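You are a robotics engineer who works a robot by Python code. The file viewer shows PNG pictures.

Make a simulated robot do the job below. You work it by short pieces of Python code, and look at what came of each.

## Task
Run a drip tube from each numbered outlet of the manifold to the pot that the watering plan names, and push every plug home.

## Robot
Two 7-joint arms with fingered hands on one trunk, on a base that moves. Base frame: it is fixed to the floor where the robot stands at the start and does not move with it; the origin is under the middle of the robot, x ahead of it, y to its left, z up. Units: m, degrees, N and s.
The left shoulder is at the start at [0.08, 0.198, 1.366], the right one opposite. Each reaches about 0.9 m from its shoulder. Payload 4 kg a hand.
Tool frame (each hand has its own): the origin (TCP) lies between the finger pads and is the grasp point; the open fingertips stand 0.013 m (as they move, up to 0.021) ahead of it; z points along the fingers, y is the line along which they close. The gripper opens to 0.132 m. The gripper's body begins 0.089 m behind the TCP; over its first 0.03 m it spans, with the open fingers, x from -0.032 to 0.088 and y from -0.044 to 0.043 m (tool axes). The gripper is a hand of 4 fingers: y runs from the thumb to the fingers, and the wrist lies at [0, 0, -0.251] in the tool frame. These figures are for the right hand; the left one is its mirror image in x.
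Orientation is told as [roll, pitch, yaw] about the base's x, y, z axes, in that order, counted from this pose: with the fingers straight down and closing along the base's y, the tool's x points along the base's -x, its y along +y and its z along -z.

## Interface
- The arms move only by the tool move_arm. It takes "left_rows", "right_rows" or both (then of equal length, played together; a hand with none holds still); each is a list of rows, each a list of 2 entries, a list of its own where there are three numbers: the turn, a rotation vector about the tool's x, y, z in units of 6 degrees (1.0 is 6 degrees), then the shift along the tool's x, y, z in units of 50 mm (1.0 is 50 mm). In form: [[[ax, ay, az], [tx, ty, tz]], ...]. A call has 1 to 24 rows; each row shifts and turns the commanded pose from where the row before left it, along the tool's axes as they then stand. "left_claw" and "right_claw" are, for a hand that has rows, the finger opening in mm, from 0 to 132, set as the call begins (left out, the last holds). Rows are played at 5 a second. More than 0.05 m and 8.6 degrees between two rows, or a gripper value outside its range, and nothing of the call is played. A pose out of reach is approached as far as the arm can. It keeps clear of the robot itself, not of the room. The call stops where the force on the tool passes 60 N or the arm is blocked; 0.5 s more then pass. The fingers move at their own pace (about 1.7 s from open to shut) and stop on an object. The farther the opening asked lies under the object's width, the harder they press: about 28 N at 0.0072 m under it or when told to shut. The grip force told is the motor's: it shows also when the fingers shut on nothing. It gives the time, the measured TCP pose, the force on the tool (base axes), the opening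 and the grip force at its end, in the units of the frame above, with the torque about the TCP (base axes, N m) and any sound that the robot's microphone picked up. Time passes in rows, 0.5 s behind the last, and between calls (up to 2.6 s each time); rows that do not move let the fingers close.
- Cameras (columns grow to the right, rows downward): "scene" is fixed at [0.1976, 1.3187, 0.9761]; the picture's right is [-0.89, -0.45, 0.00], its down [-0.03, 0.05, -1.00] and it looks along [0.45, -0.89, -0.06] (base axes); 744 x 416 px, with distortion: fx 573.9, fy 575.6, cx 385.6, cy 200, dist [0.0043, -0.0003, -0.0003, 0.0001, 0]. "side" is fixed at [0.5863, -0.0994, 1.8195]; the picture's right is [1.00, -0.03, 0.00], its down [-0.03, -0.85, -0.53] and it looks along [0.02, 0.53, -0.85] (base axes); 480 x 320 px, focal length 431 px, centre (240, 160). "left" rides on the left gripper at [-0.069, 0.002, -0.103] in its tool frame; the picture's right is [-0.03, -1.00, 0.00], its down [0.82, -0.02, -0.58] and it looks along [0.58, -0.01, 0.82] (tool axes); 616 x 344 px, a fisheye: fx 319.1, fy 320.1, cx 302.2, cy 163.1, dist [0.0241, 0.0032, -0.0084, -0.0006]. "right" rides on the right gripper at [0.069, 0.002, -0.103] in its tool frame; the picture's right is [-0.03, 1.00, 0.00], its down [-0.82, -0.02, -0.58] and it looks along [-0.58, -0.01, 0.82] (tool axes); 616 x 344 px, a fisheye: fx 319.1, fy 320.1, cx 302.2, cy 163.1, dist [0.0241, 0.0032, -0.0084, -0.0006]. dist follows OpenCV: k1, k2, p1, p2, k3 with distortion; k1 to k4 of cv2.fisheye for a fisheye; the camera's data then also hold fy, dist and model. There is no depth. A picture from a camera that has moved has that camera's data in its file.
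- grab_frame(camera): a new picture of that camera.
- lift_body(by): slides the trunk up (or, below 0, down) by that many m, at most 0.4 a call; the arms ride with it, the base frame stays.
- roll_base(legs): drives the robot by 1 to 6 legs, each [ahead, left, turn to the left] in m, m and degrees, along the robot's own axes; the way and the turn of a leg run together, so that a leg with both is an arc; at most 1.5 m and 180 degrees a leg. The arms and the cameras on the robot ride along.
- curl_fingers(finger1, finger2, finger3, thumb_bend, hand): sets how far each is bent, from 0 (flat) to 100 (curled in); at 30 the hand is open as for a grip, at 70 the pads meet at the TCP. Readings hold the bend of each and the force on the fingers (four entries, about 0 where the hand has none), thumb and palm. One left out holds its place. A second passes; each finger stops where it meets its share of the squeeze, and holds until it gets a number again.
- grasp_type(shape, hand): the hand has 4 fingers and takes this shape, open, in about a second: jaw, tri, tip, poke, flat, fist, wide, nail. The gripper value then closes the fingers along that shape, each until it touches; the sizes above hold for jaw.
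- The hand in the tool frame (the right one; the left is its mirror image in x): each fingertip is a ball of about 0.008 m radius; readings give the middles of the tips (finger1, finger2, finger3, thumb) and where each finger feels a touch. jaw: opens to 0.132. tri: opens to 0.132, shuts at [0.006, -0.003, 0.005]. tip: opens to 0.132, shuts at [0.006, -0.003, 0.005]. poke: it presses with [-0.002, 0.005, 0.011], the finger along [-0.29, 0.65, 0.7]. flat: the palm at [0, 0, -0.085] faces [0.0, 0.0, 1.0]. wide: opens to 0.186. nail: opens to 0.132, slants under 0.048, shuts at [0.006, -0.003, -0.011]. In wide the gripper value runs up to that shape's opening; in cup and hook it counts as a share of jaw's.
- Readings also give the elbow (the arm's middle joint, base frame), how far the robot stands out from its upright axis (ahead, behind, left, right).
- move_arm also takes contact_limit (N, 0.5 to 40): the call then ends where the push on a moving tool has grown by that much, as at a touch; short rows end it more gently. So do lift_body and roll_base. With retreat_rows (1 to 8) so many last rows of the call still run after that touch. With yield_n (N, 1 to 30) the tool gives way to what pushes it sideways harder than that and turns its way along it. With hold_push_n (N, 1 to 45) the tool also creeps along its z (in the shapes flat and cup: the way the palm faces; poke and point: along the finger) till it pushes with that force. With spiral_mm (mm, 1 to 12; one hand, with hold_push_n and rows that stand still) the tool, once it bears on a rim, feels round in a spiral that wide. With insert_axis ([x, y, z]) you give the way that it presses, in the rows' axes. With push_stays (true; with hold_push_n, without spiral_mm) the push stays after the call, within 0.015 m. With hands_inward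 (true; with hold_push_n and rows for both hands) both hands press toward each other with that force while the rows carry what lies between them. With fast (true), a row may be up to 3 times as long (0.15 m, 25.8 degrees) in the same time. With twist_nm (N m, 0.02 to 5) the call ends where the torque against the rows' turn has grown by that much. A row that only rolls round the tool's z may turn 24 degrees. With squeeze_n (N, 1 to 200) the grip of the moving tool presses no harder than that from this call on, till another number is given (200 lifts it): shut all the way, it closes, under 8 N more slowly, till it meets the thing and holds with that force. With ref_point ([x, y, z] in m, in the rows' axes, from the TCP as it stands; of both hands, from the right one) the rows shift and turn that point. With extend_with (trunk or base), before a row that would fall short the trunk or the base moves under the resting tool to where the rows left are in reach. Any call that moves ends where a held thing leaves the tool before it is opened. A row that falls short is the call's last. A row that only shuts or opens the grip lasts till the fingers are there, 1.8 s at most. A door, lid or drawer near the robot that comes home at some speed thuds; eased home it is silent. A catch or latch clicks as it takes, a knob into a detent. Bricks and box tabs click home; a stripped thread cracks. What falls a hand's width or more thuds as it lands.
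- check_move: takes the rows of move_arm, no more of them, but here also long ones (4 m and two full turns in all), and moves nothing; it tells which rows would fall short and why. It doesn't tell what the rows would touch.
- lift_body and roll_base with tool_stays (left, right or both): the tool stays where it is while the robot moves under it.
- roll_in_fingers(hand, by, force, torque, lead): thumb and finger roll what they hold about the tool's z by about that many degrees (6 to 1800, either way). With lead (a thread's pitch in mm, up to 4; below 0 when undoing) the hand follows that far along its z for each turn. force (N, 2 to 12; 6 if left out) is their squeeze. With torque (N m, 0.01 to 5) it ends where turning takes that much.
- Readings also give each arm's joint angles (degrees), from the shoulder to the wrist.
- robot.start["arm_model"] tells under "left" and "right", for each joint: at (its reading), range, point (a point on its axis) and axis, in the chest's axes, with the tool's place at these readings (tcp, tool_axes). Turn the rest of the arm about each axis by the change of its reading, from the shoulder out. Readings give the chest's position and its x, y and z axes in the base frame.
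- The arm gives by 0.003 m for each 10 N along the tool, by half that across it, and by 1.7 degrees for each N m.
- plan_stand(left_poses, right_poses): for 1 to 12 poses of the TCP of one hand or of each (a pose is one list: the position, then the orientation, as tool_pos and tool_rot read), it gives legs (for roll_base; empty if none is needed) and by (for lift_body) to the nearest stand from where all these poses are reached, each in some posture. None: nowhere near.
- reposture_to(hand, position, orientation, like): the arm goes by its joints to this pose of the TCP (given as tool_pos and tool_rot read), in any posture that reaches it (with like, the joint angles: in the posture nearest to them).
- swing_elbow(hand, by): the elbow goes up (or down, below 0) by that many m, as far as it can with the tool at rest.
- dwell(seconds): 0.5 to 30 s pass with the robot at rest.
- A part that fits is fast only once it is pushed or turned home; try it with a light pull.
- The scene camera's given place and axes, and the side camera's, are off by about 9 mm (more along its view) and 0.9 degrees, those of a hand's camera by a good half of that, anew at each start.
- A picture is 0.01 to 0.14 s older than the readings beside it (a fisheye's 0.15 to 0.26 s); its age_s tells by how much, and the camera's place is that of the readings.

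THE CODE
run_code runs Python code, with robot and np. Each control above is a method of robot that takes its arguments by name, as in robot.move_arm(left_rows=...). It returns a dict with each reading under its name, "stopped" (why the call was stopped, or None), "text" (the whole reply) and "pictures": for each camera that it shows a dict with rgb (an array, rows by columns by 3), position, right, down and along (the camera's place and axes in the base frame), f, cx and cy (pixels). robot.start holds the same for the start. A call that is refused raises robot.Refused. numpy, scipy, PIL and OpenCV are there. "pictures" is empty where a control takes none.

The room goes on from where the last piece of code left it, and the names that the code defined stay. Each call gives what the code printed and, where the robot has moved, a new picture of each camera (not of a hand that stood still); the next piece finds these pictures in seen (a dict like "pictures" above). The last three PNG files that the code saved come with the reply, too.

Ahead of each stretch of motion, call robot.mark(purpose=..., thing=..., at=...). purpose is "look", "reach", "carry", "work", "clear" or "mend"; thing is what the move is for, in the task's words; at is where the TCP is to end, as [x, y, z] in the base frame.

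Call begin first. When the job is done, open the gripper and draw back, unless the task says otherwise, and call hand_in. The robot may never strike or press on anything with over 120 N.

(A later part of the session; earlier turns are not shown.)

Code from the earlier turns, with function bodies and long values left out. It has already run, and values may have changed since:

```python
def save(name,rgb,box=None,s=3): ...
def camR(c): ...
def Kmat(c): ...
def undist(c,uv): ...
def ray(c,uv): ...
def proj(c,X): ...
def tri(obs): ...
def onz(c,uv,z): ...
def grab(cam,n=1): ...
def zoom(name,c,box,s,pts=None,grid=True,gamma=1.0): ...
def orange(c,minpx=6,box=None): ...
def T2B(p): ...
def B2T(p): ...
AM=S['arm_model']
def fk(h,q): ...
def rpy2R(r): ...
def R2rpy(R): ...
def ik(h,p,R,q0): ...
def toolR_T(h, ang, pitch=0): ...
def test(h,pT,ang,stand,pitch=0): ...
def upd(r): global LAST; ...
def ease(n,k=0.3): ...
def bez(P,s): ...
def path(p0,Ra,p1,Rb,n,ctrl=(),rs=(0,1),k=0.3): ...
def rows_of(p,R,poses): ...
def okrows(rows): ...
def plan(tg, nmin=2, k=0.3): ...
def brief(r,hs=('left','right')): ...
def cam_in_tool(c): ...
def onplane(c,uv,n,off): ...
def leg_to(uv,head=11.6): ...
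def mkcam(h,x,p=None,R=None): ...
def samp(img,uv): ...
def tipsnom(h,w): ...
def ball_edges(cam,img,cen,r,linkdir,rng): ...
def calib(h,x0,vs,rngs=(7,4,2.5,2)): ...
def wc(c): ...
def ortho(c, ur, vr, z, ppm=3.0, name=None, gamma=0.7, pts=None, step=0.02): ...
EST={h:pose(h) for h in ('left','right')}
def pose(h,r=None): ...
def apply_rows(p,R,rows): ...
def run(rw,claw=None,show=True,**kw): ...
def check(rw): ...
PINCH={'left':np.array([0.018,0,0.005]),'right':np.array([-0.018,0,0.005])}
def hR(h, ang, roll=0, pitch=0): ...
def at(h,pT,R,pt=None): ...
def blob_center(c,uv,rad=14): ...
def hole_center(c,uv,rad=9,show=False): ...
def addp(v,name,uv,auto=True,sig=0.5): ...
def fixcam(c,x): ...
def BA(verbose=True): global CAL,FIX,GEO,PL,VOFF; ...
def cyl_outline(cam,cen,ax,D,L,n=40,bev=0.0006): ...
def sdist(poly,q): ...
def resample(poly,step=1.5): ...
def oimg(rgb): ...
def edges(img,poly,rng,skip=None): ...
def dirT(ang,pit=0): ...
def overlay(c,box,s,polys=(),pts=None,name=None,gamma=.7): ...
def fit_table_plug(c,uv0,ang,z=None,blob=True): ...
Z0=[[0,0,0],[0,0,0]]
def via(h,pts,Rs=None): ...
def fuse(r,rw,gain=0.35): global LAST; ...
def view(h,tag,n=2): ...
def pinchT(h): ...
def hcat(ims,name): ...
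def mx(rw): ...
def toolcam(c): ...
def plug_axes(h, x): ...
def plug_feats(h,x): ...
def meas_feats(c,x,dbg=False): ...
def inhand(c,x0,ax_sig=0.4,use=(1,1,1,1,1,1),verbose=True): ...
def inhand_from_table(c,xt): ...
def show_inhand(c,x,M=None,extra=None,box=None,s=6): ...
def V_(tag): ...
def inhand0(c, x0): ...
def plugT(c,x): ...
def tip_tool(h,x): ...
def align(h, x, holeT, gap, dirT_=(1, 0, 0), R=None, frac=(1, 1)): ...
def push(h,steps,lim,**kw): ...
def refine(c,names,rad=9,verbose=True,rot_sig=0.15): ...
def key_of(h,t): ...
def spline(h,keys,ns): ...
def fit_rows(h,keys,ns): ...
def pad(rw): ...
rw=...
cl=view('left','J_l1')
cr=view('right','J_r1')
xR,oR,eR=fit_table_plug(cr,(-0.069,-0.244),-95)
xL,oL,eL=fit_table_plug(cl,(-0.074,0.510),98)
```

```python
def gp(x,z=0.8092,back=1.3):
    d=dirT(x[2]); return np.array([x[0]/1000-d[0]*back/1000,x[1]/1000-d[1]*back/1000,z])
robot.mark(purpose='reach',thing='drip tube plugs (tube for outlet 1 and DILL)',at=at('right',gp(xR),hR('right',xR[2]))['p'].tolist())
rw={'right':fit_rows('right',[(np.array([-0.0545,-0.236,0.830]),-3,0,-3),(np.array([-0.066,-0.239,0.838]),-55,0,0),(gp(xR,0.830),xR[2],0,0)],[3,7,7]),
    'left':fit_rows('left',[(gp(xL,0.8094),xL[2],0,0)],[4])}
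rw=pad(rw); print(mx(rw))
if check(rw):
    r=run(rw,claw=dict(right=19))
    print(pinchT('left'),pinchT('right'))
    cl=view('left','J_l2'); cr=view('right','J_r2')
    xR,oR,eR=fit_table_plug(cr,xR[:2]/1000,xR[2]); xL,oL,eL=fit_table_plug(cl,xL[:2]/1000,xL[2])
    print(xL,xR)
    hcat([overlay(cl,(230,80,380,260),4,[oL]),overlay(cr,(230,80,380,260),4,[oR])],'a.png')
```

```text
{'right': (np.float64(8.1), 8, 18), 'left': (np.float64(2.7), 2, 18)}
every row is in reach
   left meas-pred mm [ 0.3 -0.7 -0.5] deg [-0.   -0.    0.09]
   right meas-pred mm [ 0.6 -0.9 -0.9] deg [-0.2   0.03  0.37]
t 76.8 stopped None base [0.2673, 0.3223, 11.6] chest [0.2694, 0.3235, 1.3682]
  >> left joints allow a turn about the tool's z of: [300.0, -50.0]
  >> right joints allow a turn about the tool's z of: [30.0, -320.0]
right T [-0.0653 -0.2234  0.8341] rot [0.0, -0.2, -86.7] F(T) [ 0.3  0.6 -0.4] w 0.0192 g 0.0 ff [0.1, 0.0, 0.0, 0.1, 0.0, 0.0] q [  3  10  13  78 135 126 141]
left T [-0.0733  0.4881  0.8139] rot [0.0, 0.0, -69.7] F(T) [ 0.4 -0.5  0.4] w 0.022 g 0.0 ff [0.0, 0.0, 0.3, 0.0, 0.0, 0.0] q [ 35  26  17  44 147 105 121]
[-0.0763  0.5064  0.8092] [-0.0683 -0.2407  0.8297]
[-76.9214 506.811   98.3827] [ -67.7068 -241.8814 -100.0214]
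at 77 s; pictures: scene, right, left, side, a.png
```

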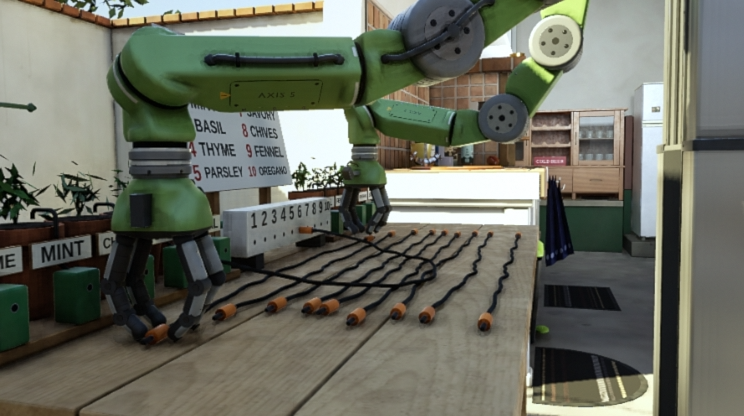

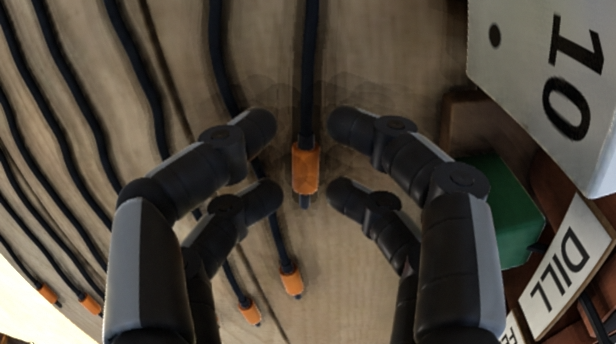

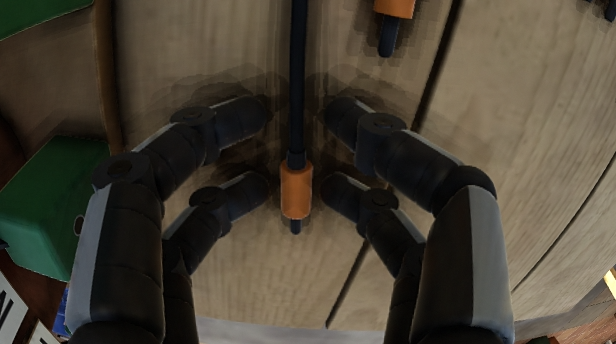

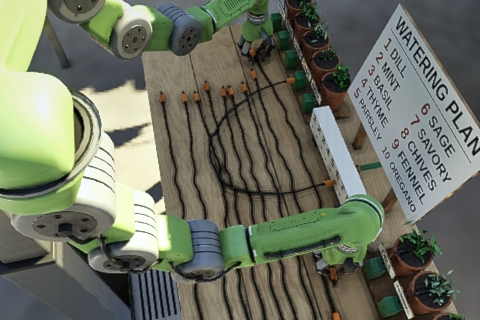

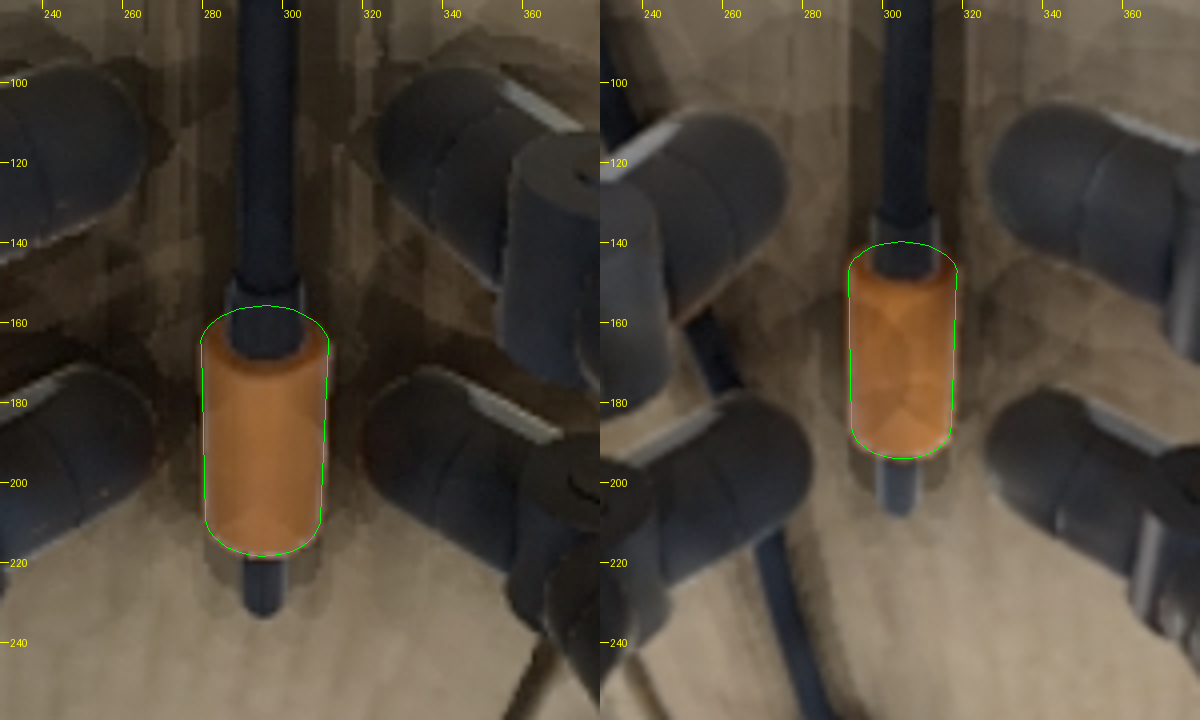

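```python
rw={'right':fit_rows('right',[(gp(xR,0.8096),xR[2],0,0)],[4]),
    'left':fit_rows('left',[(gp(xL,0.8093),xL[2],0,0)],[4])}
r=run(pad(rw),contact_limit=6)
print(pinchT('left'),pinchT('right'))
r=run({'left':[Z0]*5,'right':[Z0]*5},claw=dict(left=0,right=0),squeeze_n=8)
print(pinchT('left'),pinchT('right'), r['left_fingertips'], r['right_fingertips'])
cl=view('left','J_l3',1); cr=view('right','J_r3',1)
XL=inhand_from_table(cl,xL); XR=inhand_from_table(cr,xR); print(XL,XR)
XL=inhand0(cl,XL); XL,ML=inhand(cl,XL); XR=inhand0(cr,XR); XR,MR=inhand(cr,XR)
hcat([show_inhand(cl,XL,ML),show_inhand(cr,XR,MR)],'a.png')
```

```text
left meas-pred mm [-0.8 -0.   1.2] deg [0.   0.   0.32]
   right meas-pred mm [ 0.  -1.9 -0.4] deg [-0.23 -0.16  0.22]
t 78.1 stopped None base [0.2673, 0.3223, 11.6] chest [0.2694, 0.3234, 1.3682]
  >> left joints allow a turn about the tool's z of: [300.0, -50.0]
  >> right joints allow a turn about the tool's z of: [20.0, -320.0]
right T [-0.0643 -0.2248  0.8142] rot [0.2, -0.2, -88.2] F(T) [ 0.4  0.2 -0.3] w 0.0193 g 0.1 ff [0.1, 0.2, 0.1, 0.0, 0.0, 0.0] q [  3  11  11  76 139 120 146]
left T [-0.0749  0.4877  0.8155] rot [0.0, 0.0, -69.7] F(T) [-0.2  0.2 -0.2] w 0.022 g 0.0 ff [0.0, 0.0, 0.5, 0.0, 0.0, 0.1] q [ 35  26  18  44 147 105 121]
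[-0.077   0.5055  0.8097] [-0.0674 -0.2413  0.8095]
   left meas-pred mm [-0.8  0.2  0.8] deg [-0.07 -0.21  0.31]
   right meas-pred mm [ 2.4 -1.1  0.3] deg [-0.07 -0.22  0.14]
t 80.2 stopped None base [0.2673, 0.3223, 11.6] chest [0.2689, 0.3234, 1.3682]
  >> left joints allow a turn about the tool's z of: [300.0, -50.0]
  >> right joints allow a turn about the tool's z of: [20.0, -320.0]
left T [-0.0751  0.4879  0.8155] rot [0.2, -0.1, -69.6] F(T) [1.5 1.6 2.5] w 0.0008 g 8.7 ff [2.0, 7.3, 7.3, 0.0, 0.1, 0.0] q [ 35  25  18  44 147 106 121]
right T [-0.0619 -0.2246  0.8148] rot [0.3, -0.1, -88.2] F(T) [ 0.6 -0.1  2.7] w 0.0001 g 7.7 ff [1.3, 8.4, 7.7, 0.0, 0.3, 0.0] q [  3  11  11  76 139 120 146]
[-0.0779  0.5057  0.8105] [-0.065  -0.2424  0.8098] [[-0.018, 0.0079, 0.0061], [0.0177, 0.0114, 0.0051], [0.0176, -0.0132, 0.0044], [-0.0195, -0.0087, 0.0064]] [[0.0183, 0.0083, 0.0057], [-0.0182, 0.0112, 0.0046], [-0.0182, -0.0131, 0.0044], [0.018, -0.0079, 0.0061]]
[ 1.0038 -1.1016  3.4707 -0.4176  0.0985] [-0.0359 -2.794   2.8168 -0.2219 -0.0988]
left inhand ax,y,z,yaw,pitch [ 1.08  0.17  2.26 -1.67  5.21] res [-0.15  0.44 -0.18  0.04 -0.1   0.06]
right inhand ax,y,z,yaw,pitch [ 0.   -0.89  2.43 -1.96  1.23] res [-0.09  0.22 -0.12  0.09 -0.35  0.18]
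at 80 s; pictures: scene, right, left, side, a.png
```

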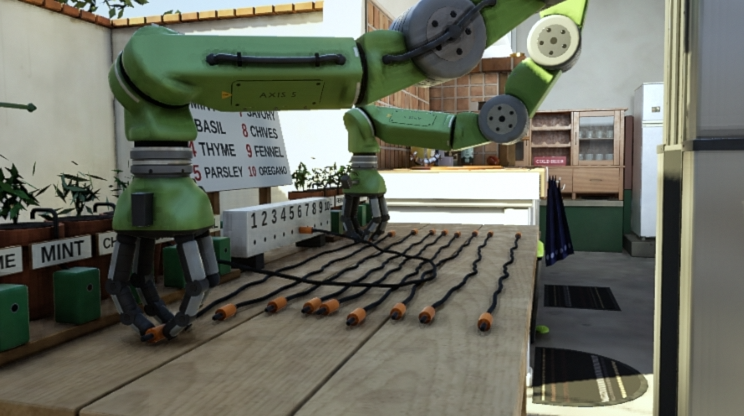

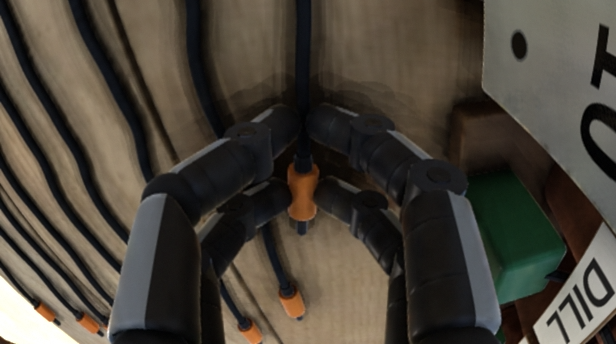

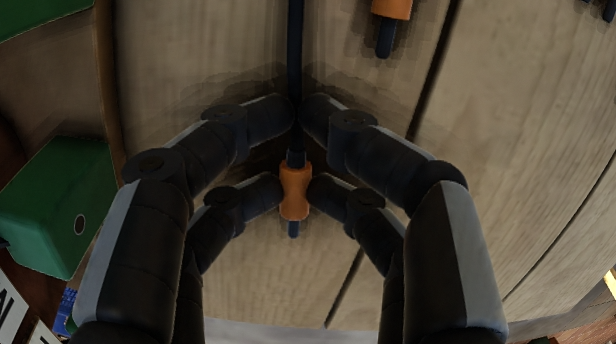

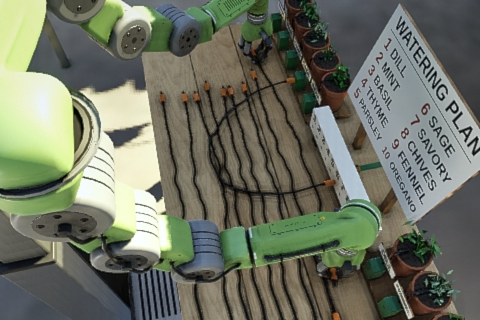

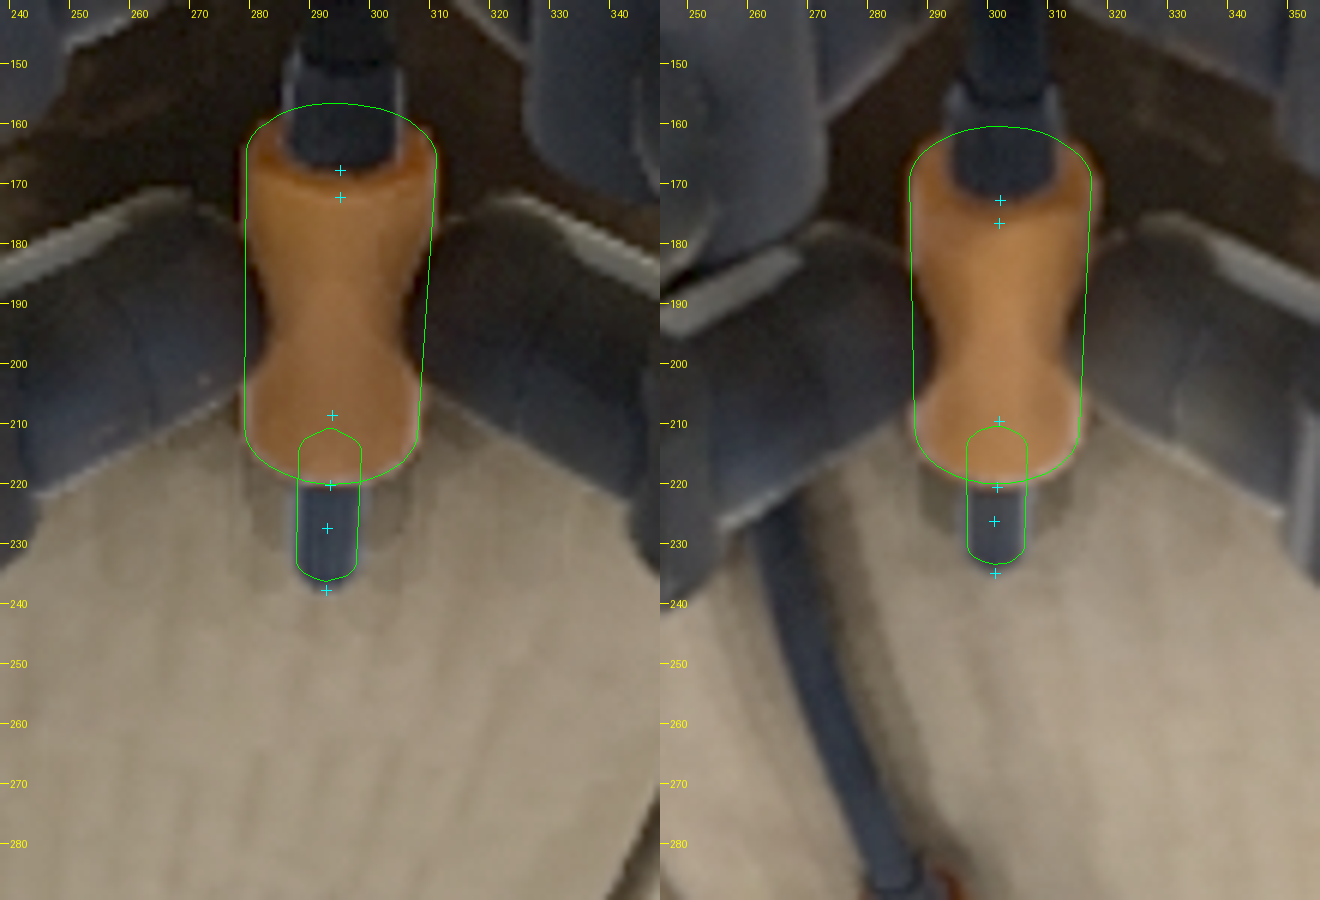

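```python
A=np.array
kL=[(A([-0.085,0.497,0.860]),95,0,5),(A([-0.16,0.44,0.918]),90,0,10),(A([-0.34,0.345,0.922]),88,0,10)]
kR=[(A([-0.080,-0.240,0.860]),-96,0,5),(A([-0.16,-0.292,0.918]),-90,0,10),(A([-0.34,-0.385,0.922]),-88,0,10)]
ns=[4,5,9]
rw={'left':fit_rows('left',kL,ns),'right':fit_rows('right',kR,ns)}
print(mx(rw))
def spans(rw):
    P={}
    for h in rw:
        p,R=EST[h]; o=[]
        for row in rw[h]:
            p,R=apply_rows(p,R,[row]); o.append(B2T(p+R@PINCH[h]))
        P[h]=np.array(o)
    return P,np.round(np.linalg.norm(P['left']-P['right'],axis=1)*1000)
print(spans(rw)[1])
check(rw)
```

```text
{'left': (np.float64(1.8), 29, 18), 'right': (np.float64(2.0), 29, 18)}
[746. 744. 740. 737. 734. 733. 733. 732. 732. 731. 731. 731. 730. 730. 730. 730. 730. 730.]
every row is in reach
at 80 s; pictures: scene, side
```

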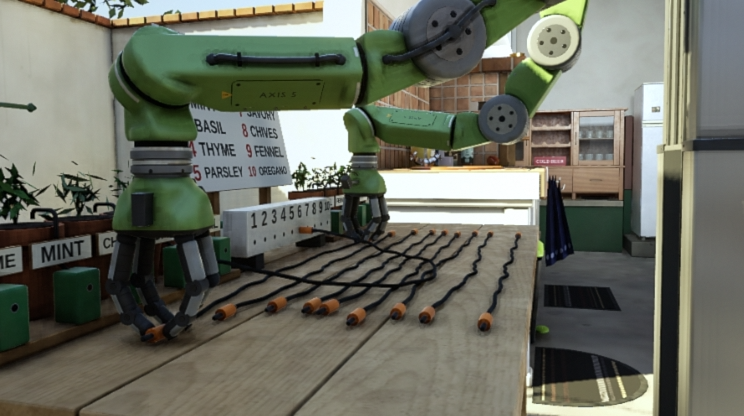

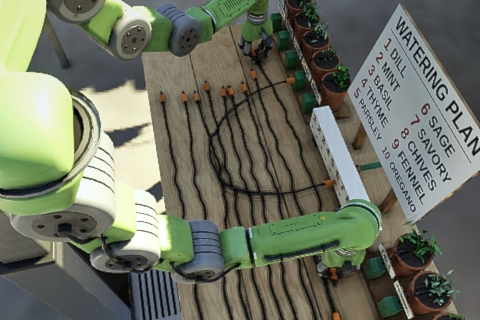

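```python
robot.mark(purpose='carry',thing='drip tube for outlet 1 and DILL',at=T2B([-0.06,0.155,0.855]).tolist())
kL=[(A([-0.083,0.501,0.862]),95,0,5),(A([-0.125,0.478,0.897]),91,0,9),(A([-0.21,0.425,0.915]),90,0,10)]
kR=[(A([-0.075,-0.240,0.862]),-96,0,5),(A([-0.122,-0.259,0.897]),-91,0,9),(A([-0.21,-0.308,0.915]),-90,0,10)]
ns=[4,3,5]
rw={'left':fit_rows('left',kL,ns),'right':fit_rows('right',kR,ns)}
print(mx(rw),spans(rw)[1])
r=run(rw)
```

```text
{'left': (np.float64(2.2), 26, 12), 'right': (np.float64(2.6), 26, 12)} [746. 745. 743. 741. 739. 738. 737. 736. 735. 734. 733. 733.]
   left meas-pred mm [ 1.5 -0.5  1.2] deg [-0.1 -0.   0.1]
   right meas-pred mm [ 0.9  0.3 -0.7] deg [ 0.1  -0.1  -0.18]
t 83.2 stopped None base [0.2673, 0.3223, 11.6] chest [0.2674, 0.322, 1.3704]
  >> left joints allow a turn about the tool's z of: [200.0, -90.0]
  >> right joints allow a turn about the tool's z of: [80.0, -110.0]
left T [-0.2085  0.4059  0.918 ] rot [0.0, 9.9, -78.3] F(T) [ 1.  -0.3  0.9] w 0.0008 g 7.8 ff [0.0, 7.0, 7.5, 0.0, 0.1, 0.1] q [ 30 -24  52  85 120 136  96]
right T [-0.2091 -0.2891  0.9161] rot [0.1, -9.9, -78.6] F(T) [-0.5  0.1 -0.1] w 0.0 g 8.0 ff [0.1, 7.7, 7.1, 0.0, 0.0, 0.1] q [  9 -24  39 102 106 152 103]
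at 83 s; pictures: scene, right, left, side
```

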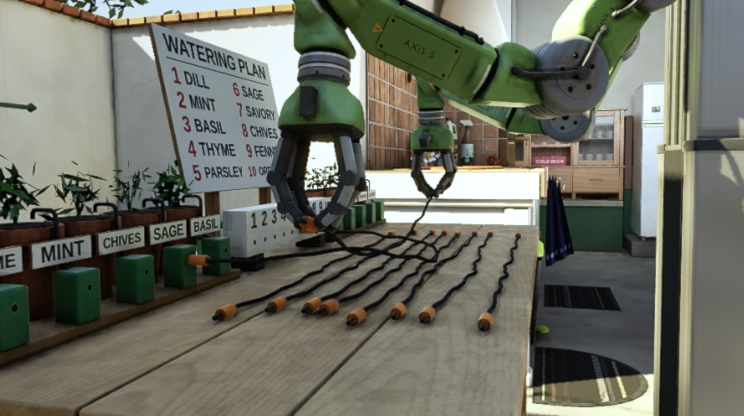

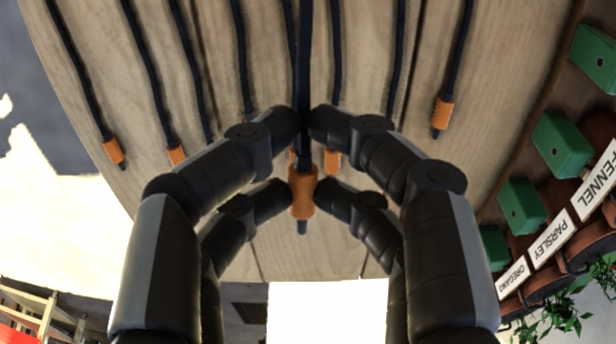

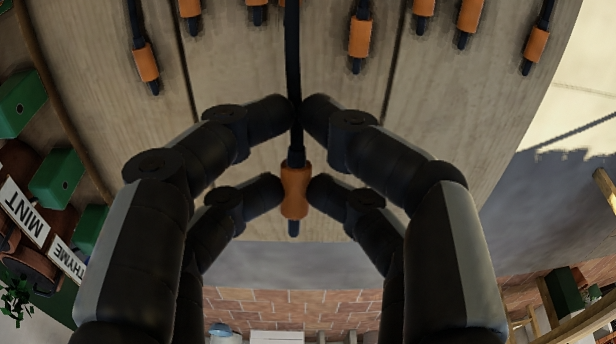

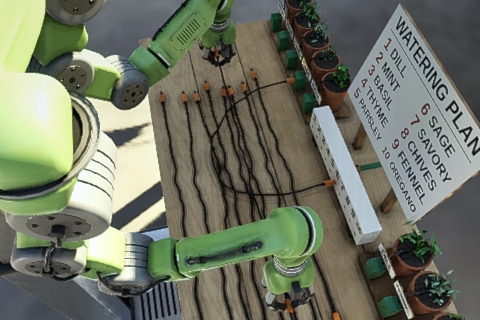

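```python
cs=grab('scene',3); cd=grab('side',3)
zoom('a.png',cs,(180,170,540,350),4,grid=False,gamma=.7)
zoom('b.png',cd,(140,30,380,320),4,grid=False,gamma=.7)
```

```text
at 83 s; pictures: a.png, b.png
```

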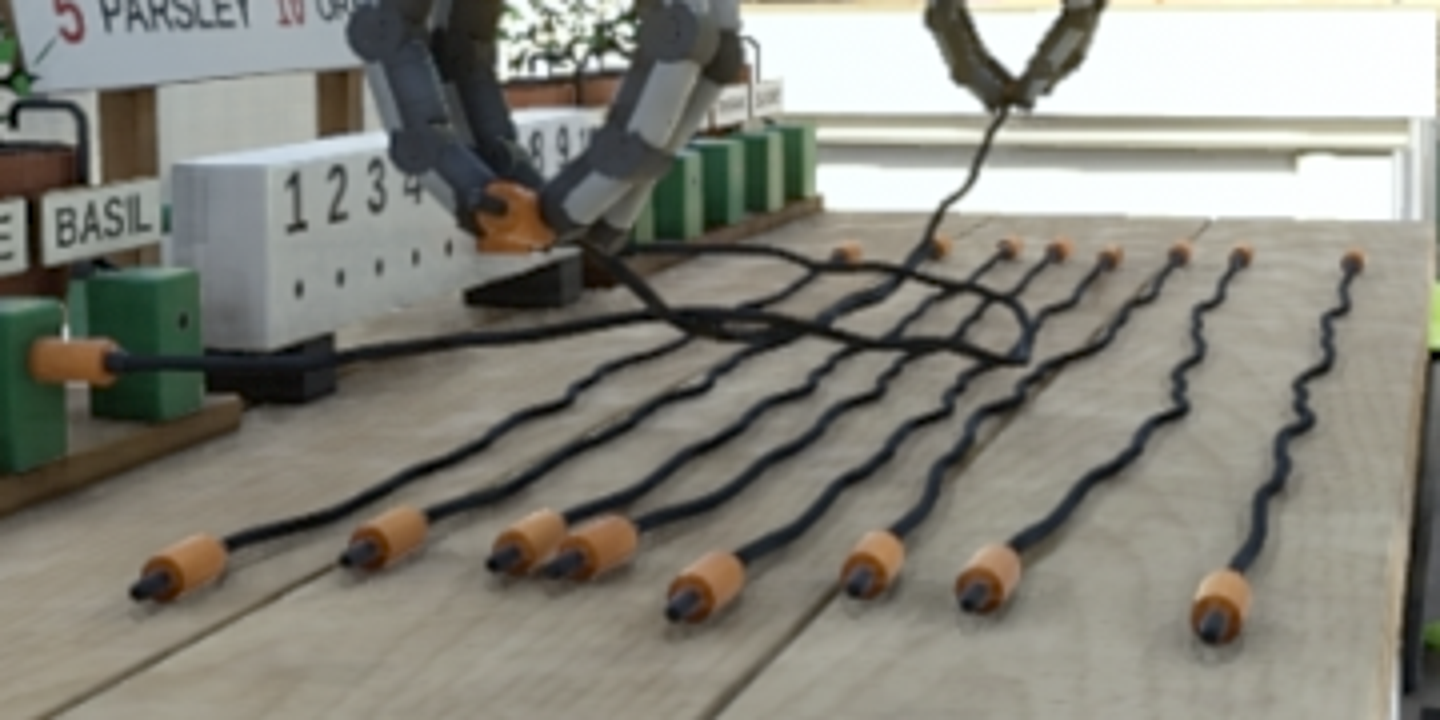

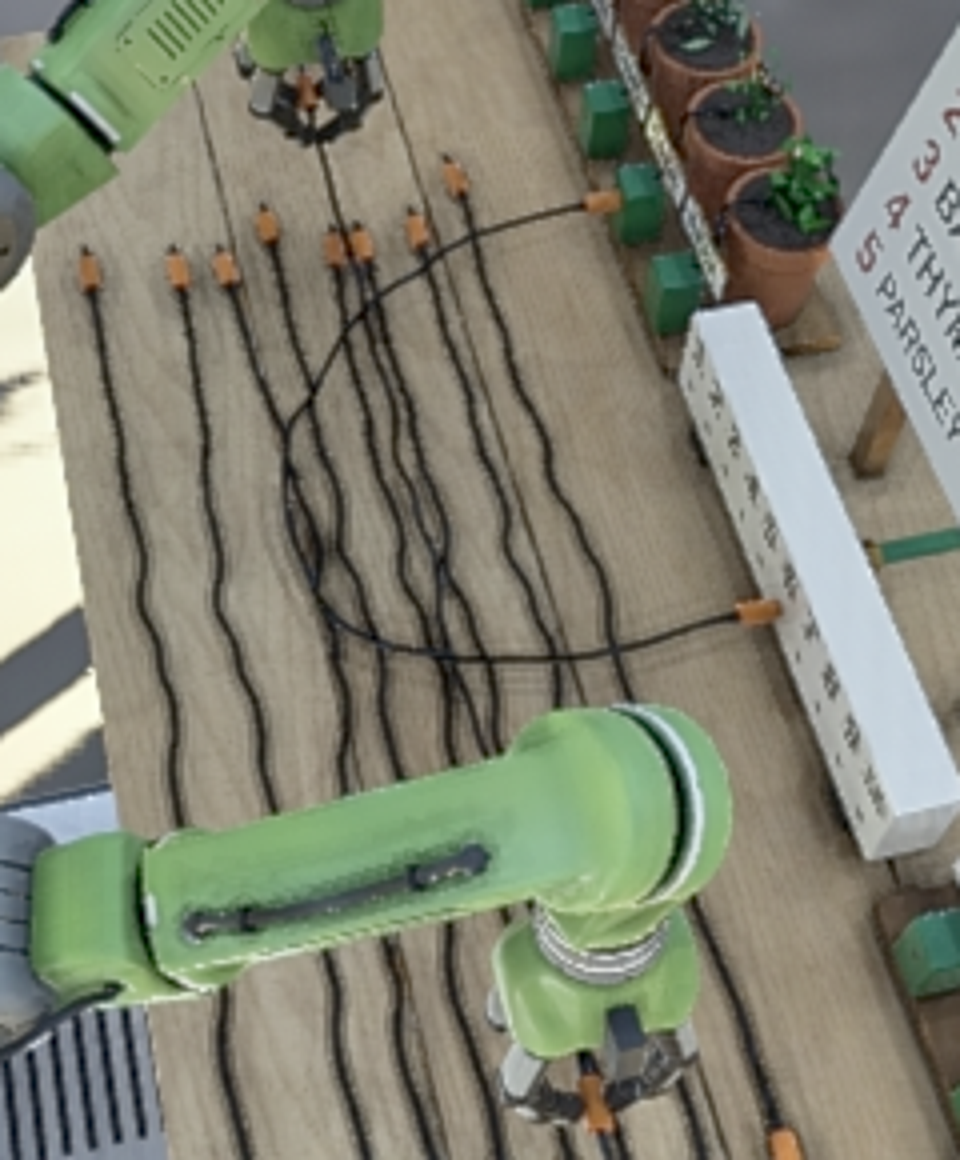

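```python
kL=[(A([-0.345,0.345,0.924]),86,0,10)]
kR=[(A([-0.345,-0.387,0.924]),-86,0,10)]
rw={'left':fit_rows('left',kL,[8]),'right':fit_rows('right',kR,[8])}
print(mx(rw),spans(rw)[1])
if check(rw):
    r=run(rw)
    cs=grab('scene',3); cd=grab('side',3)
    zoom('a.png',cs,(180,170,540,350),4,grid=False,gamma=.7)
    zoom('b.png',cd,(120,30,360,320),4,grid=False,gamma=.7)
```

```text
{'left': (np.float64(0.7), 28, 8), 'right': (np.float64(0.7), 28, 8)} [733. 733. 732. 732. 732. 732. 732. 732.]
every row is in reach
t 85.6 stopped stopped in row 6 (right hand): the arm was blocked (hand on something outside); the commanded pose is now the measured one base [0.2673, 0.3223, 11.6] chest [0.2694, 0.322, 1.3567]
  >> left joints allow a turn about the tool's z of: [40.0, -100.0]
  >> right joints allow a turn about the tool's z of: [90.0, -10.0]
  >> stops so far: 1
  >> stopped in row 6 (right hand): the arm was blocked (hand on something outside); the commanded pose is now the measured one
left T [-0.2844  0.3613  0.9212] rot [-0.1, 10.1, -80.7] F(T) [-0.  -1.  -0.6] w 0.0008 g 8.0 ff [0.0, 6.9, 7.5, 0.1, 0.0, 0.1] q [ 30 -37  44 110 112 146  86]
right T [-0.2875 -0.3344  0.9204] rot [-0.1, -9.6, -76.1] F(T) [ 0.1  1.4 -1.5] w 0.0 g 8.2 ff [0.0, 7.6, 7.0, 0.1, 0.0, 0.0] q [ 23 -40  45 112 112 147  92]
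at 86 s; pictures: scene, right, left, side, a.png, b.png
```

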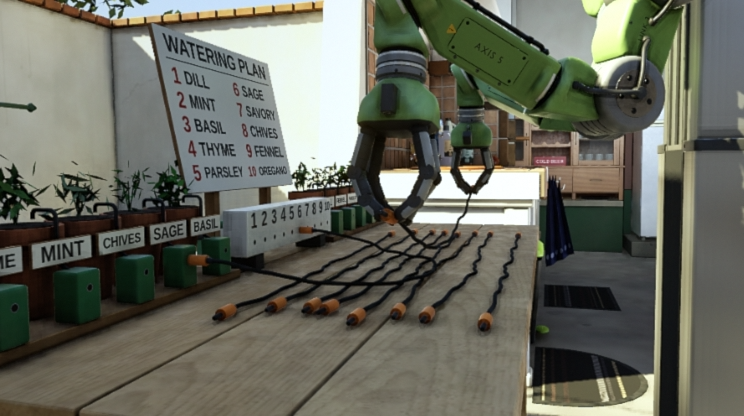

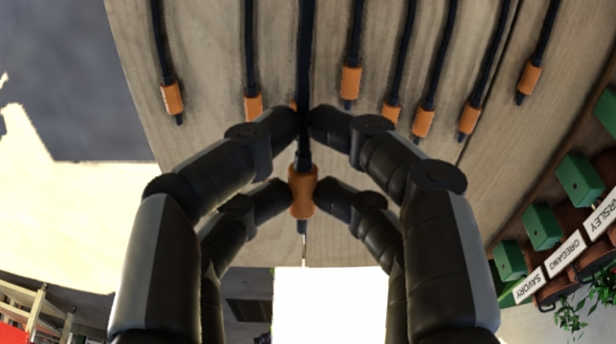

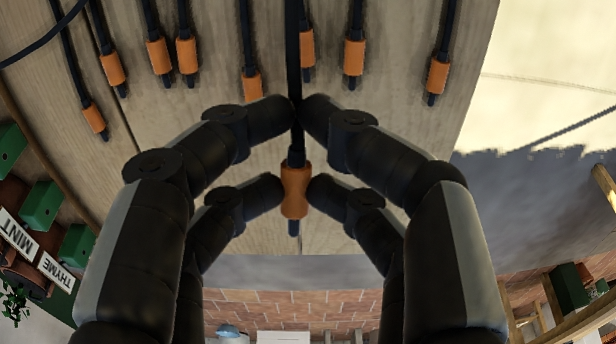

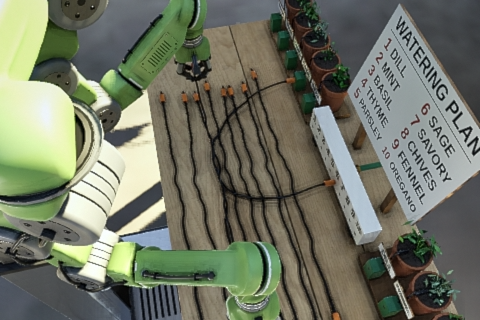

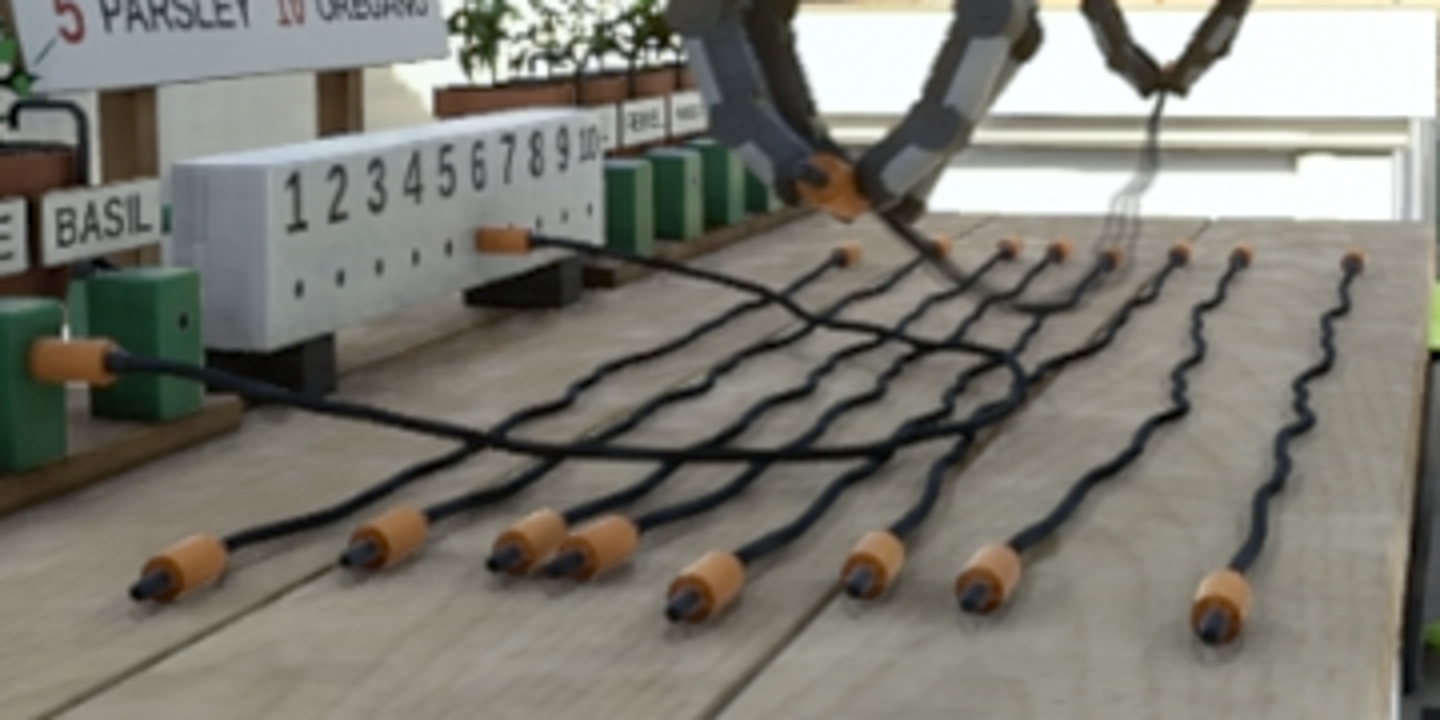

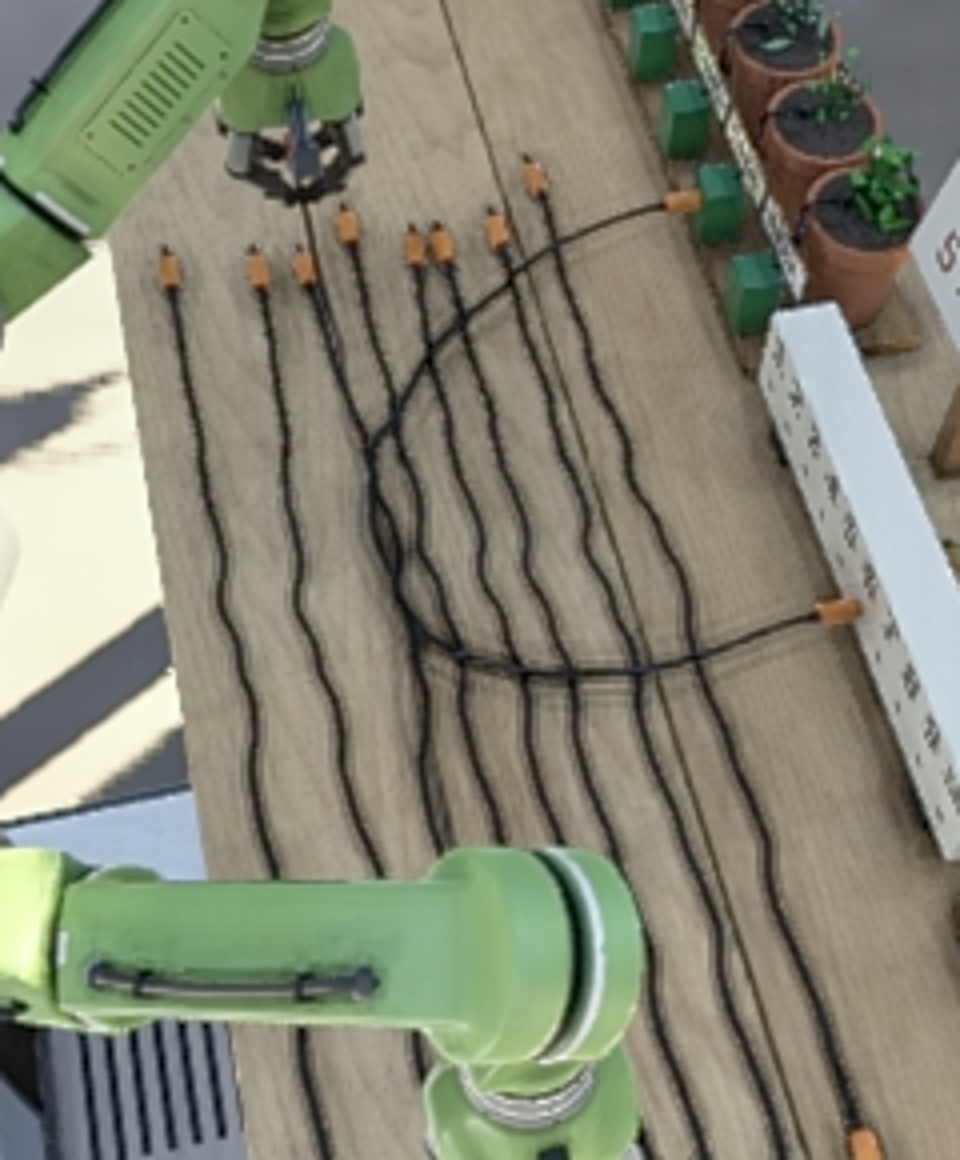

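```python
print(r['text'])
print(AM['right']['range'],AM['left']['range'])
cs=grab('scene',1); cd=grab('side',1)
zoom('a.png',cs,(300,0,744,300),3,grid=False,gamma=.7)
zoom('b.png',cd,(0,0,320,320),3.5,grid=False,gamma=.8)
print(B2T(np.array(r['right_elbow'])),B2T(np.array(r['left_elbow'])))
```

```text
clock: 85.6
left_tool_pos: [0.4851, 0.739, 0.9212]
left_tool_rot: [-0.1, 10.1, -80.7]
left_contact_force: [0.2, -1.0, -0.6]
left_wrist_torque: [-0.02, 0.04, 0.01]
left_width: 0.0008
left_grasp_force: 8.0
left_shape: jaw
left_bend: [70.0, 68.0, 67.0, 70.0]
left_finger forces: [0.0, 6.9, 7.5, 0.1, 0.0, 0.1]
left_fingertips: [[-0.0178, 0.0076, 0.0057], [0.0177, 0.0114, 0.0051], [0.0176, -0.0132, 0.0044], [-0.0195, -0.0087, 0.0064]]
left_touch: [-, [0.0193, 0.0059, 0.0064], [0.0184, -0.0064, 0.0063], -]
left_joint angles: [30.2, -36.6, 44.1, 110.0, 112.4, 145.9, 85.5]
left_elbow: [0.2745, 0.5023, 1.0612]
right_tool_pos: [0.6219, 0.0569, 0.9204]
right_tool_rot: [-0.1, -9.6, -76.1]
right_contact_force: [-0.2, 1.4, -1.5]
right_wrist_torque: [-0.03, 0.04, -0.02]
right_width: 0.0
right_grasp_force: 8.2
right_shape: tip
right_bend: [69.0, 68.0, 67.0, 70.0]
right_finger forces: [0.0, 7.6, 7.0, 0.1, 0.0, 0.0]
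right_fingertips: [[0.0183, 0.0083, 0.0057], [-0.0185, 0.0104, 0.0059], [-0.0182, -0.0131, 0.0044], [0.018, -0.0079, 0.0061]]
right_touch: [-, [-0.0179, 0.0056, 0.0066], [-0.0194, -0.0075, 0.007], -]
right_joint angles: [23.1, -40.5, 45.2, 111.9, 111.6, 146.6, 91.6]
right_elbow: [0.3267, 0.1562, 1.0673]
left joints allow a turn about the tool's z of: [40.0, -100.0]
right joints allow a turn about the tool's z of: [90.0, -10.0]
trunk travel left (down, up): [-0.767, 0.073]
robot x, y, heading: [0.2673, 0.3223, 11.6]
stands out: [0.35, 0.275, 0.395, 0.359]
chest position: [0.2694, 0.322, 1.3567]
chest axes: [[0.9803, 0.1977, -0.0023], [-0.1977, 0.9803, -0.0005], [0.0021, 0.001, 1.0]]
stops so far: 1
stopped in row 6 (right hand): the arm was blocked (hand on something outside); the commanded pose is now the measured one
[[-107.0, 107.0], [-66.0, 124.0], [-26.0, 95.0], [2.0, 147.0], [-164.0, 164.0], [-164.0, 164.0], [-172.0, 172.0]] [[-107.0, 107.0], [-66.0, 124.0], [-26.0, 95.0], [2.0, 147.0], [-164.0, 164.0], [-164.0, 164.0], [-172.0, 172.0]]
[-0.5567 -0.1778  1.0673] [-0.5383  0.1717  1.0612]
at 87 s; pictures: a.png, b.png
```

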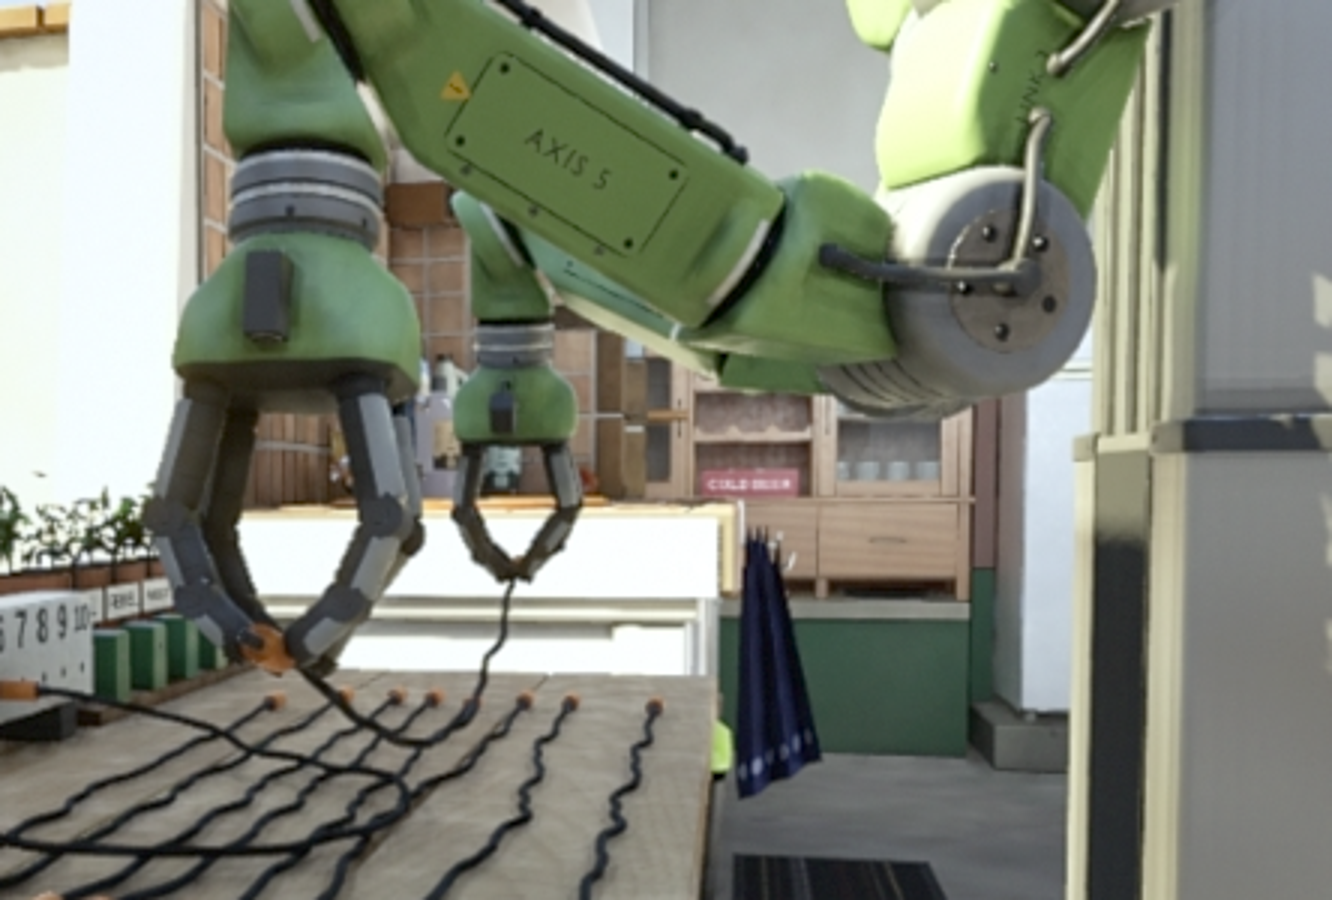

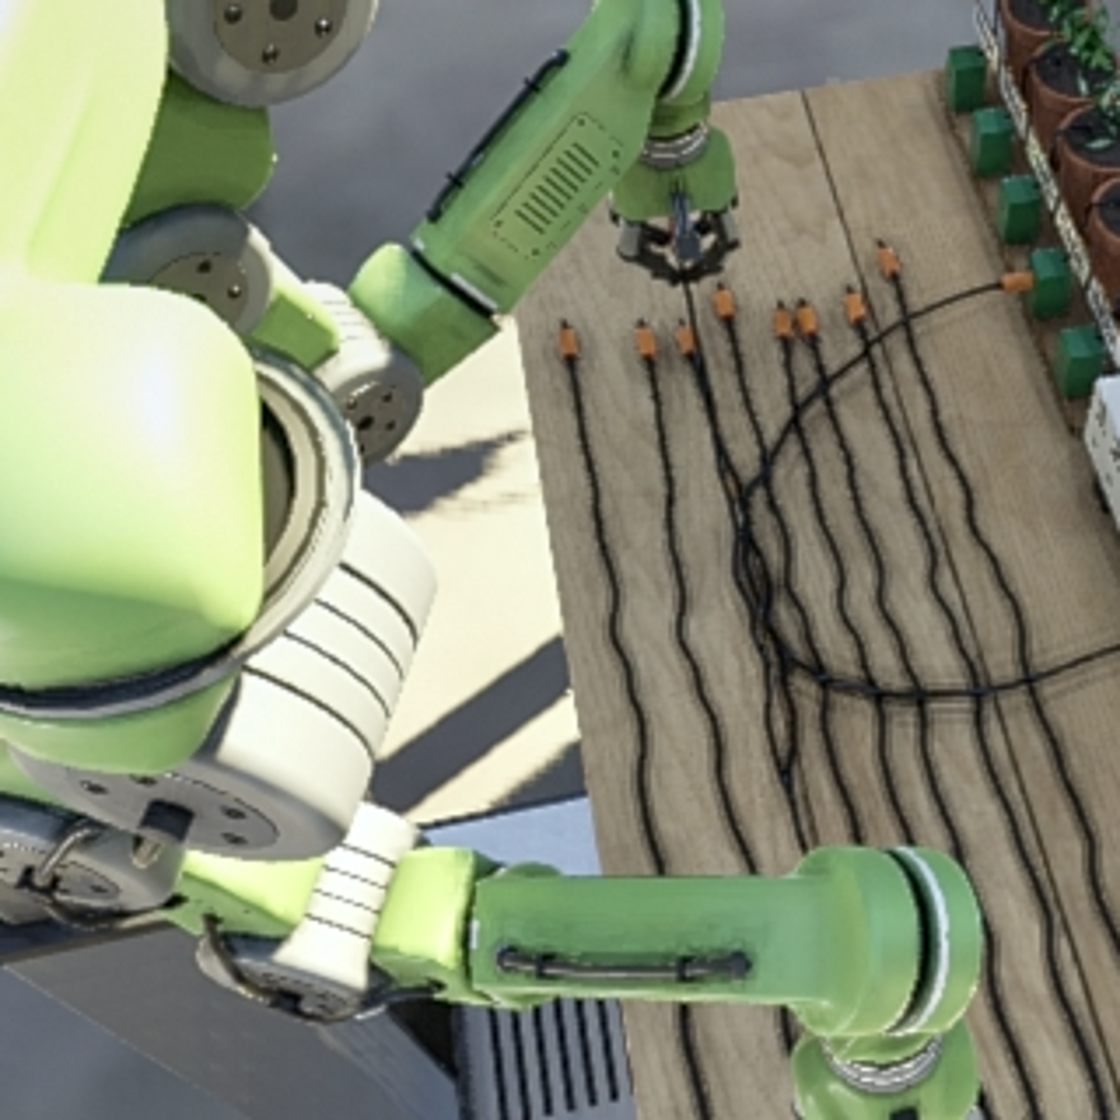

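```python
def meas_in(h,tag,x0,n=1,use=(1,1,1,1,1,1)):
    c=view(h,tag,n); x=inhand0(c,x0) if use[2] else x0
    x,M=inhand(c,x,use=use); return c,x,M
cl,XL,ML=meas_in('left','J_l4',XL); cr,XR,MR=meas_in('right','J_r4',XR)
tL=align('left',XL,HOLE['m1'],0.016,R=hR('left',0)); tR=align('right',XR,HOLE['hdill'],0.016,R=hR('right',0))
kL=[(A([-0.20,0.325,0.908]),58,0,12),(A([-0.14,0.275,0.895]),36,0,11),(A([-0.095,0.215,0.877]),16,0,7),(A([-0.06,0.165,0.858]),3,0,1),tL]
kR=[(A([-0.20,-0.352,0.908]),-58,0,12),(A([-0.14,-0.342,0.895]),-36,0,11),(A([-0.095,-0.312,0.877]),-16,0,7),(A([-0.06,-0.270,0.858]),-3,0,1),tR]
ns=[5,3,3,3,3]
rw={'left':fit_rows('left',kL,ns),'right':fit_rows('right',kR,ns)}
print(mx(rw),spans(rw)[1]); print(key_of('left',tL)[0],key_of('right',tR)[0])
if len(rw['left'])==len(rw['right']) and check(rw):
    r=run(rw)
```

```text
left inhand ax,y,z,yaw,pitch [ 1.03  0.38  3.09 -2.19  3.06] res [ 0.09 -0.16  0.07  0.04 -0.1   0.06]
right inhand ax,y,z,yaw,pitch [ 0.05 -1.11  3.23 -1.61  1.07] res [-0.11  0.32 -0.16  0.09 -0.3   0.16]
{'left': (np.float64(7.6), 25, 17), 'right': (np.float64(7.6), 20, 17)} [728. 718. 706. 691. 677. 660. 640. 617. 590. 558. 527. 493. 458. 435. 423. 415. 411.]
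[-0.0382  0.1543  0.8529] [-0.0376 -0.2568  0.853 ]
every row is in reach
   left meas-pred mm [0.8 1.6 0.6] deg [ 0.06 -0.36  0.31]
   right meas-pred mm [-1.   1.5  1.1] deg [-0.01 -0.07 -0.01]
t 91.2 stopped None base [0.2673, 0.3223, 11.6] chest [0.2701, 0.322, 1.3619]
  >> left joints allow a turn about the tool's z of: [230.0, -120.0]
  >> right joints allow a turn about the tool's z of: [140.0, -220.0]
  >> stops so far: 1
left T [-0.0551  0.1553  0.8595] rot [-0.1, -2.7, -165.9] F(T) [-0.4  0.3  0. ] w 0.0008 g 8.0 ff [0.0, 6.4, 7.3, 0.1, 0.0, 0.0] q [ -5   6  32  64 132 132  49]
right T [-0.0565 -0.2558  0.8595] rot [0.0, 1.0, 13.2] F(T) [-0.1  0.1 -0.1] w 0.0 g 7.8 ff [0.0, 7.1, 6.5, 0.0, 0.0, 0.0] q [  7   4  35  63 134 128  35]
at 91 s; pictures: scene, right, left, side
```

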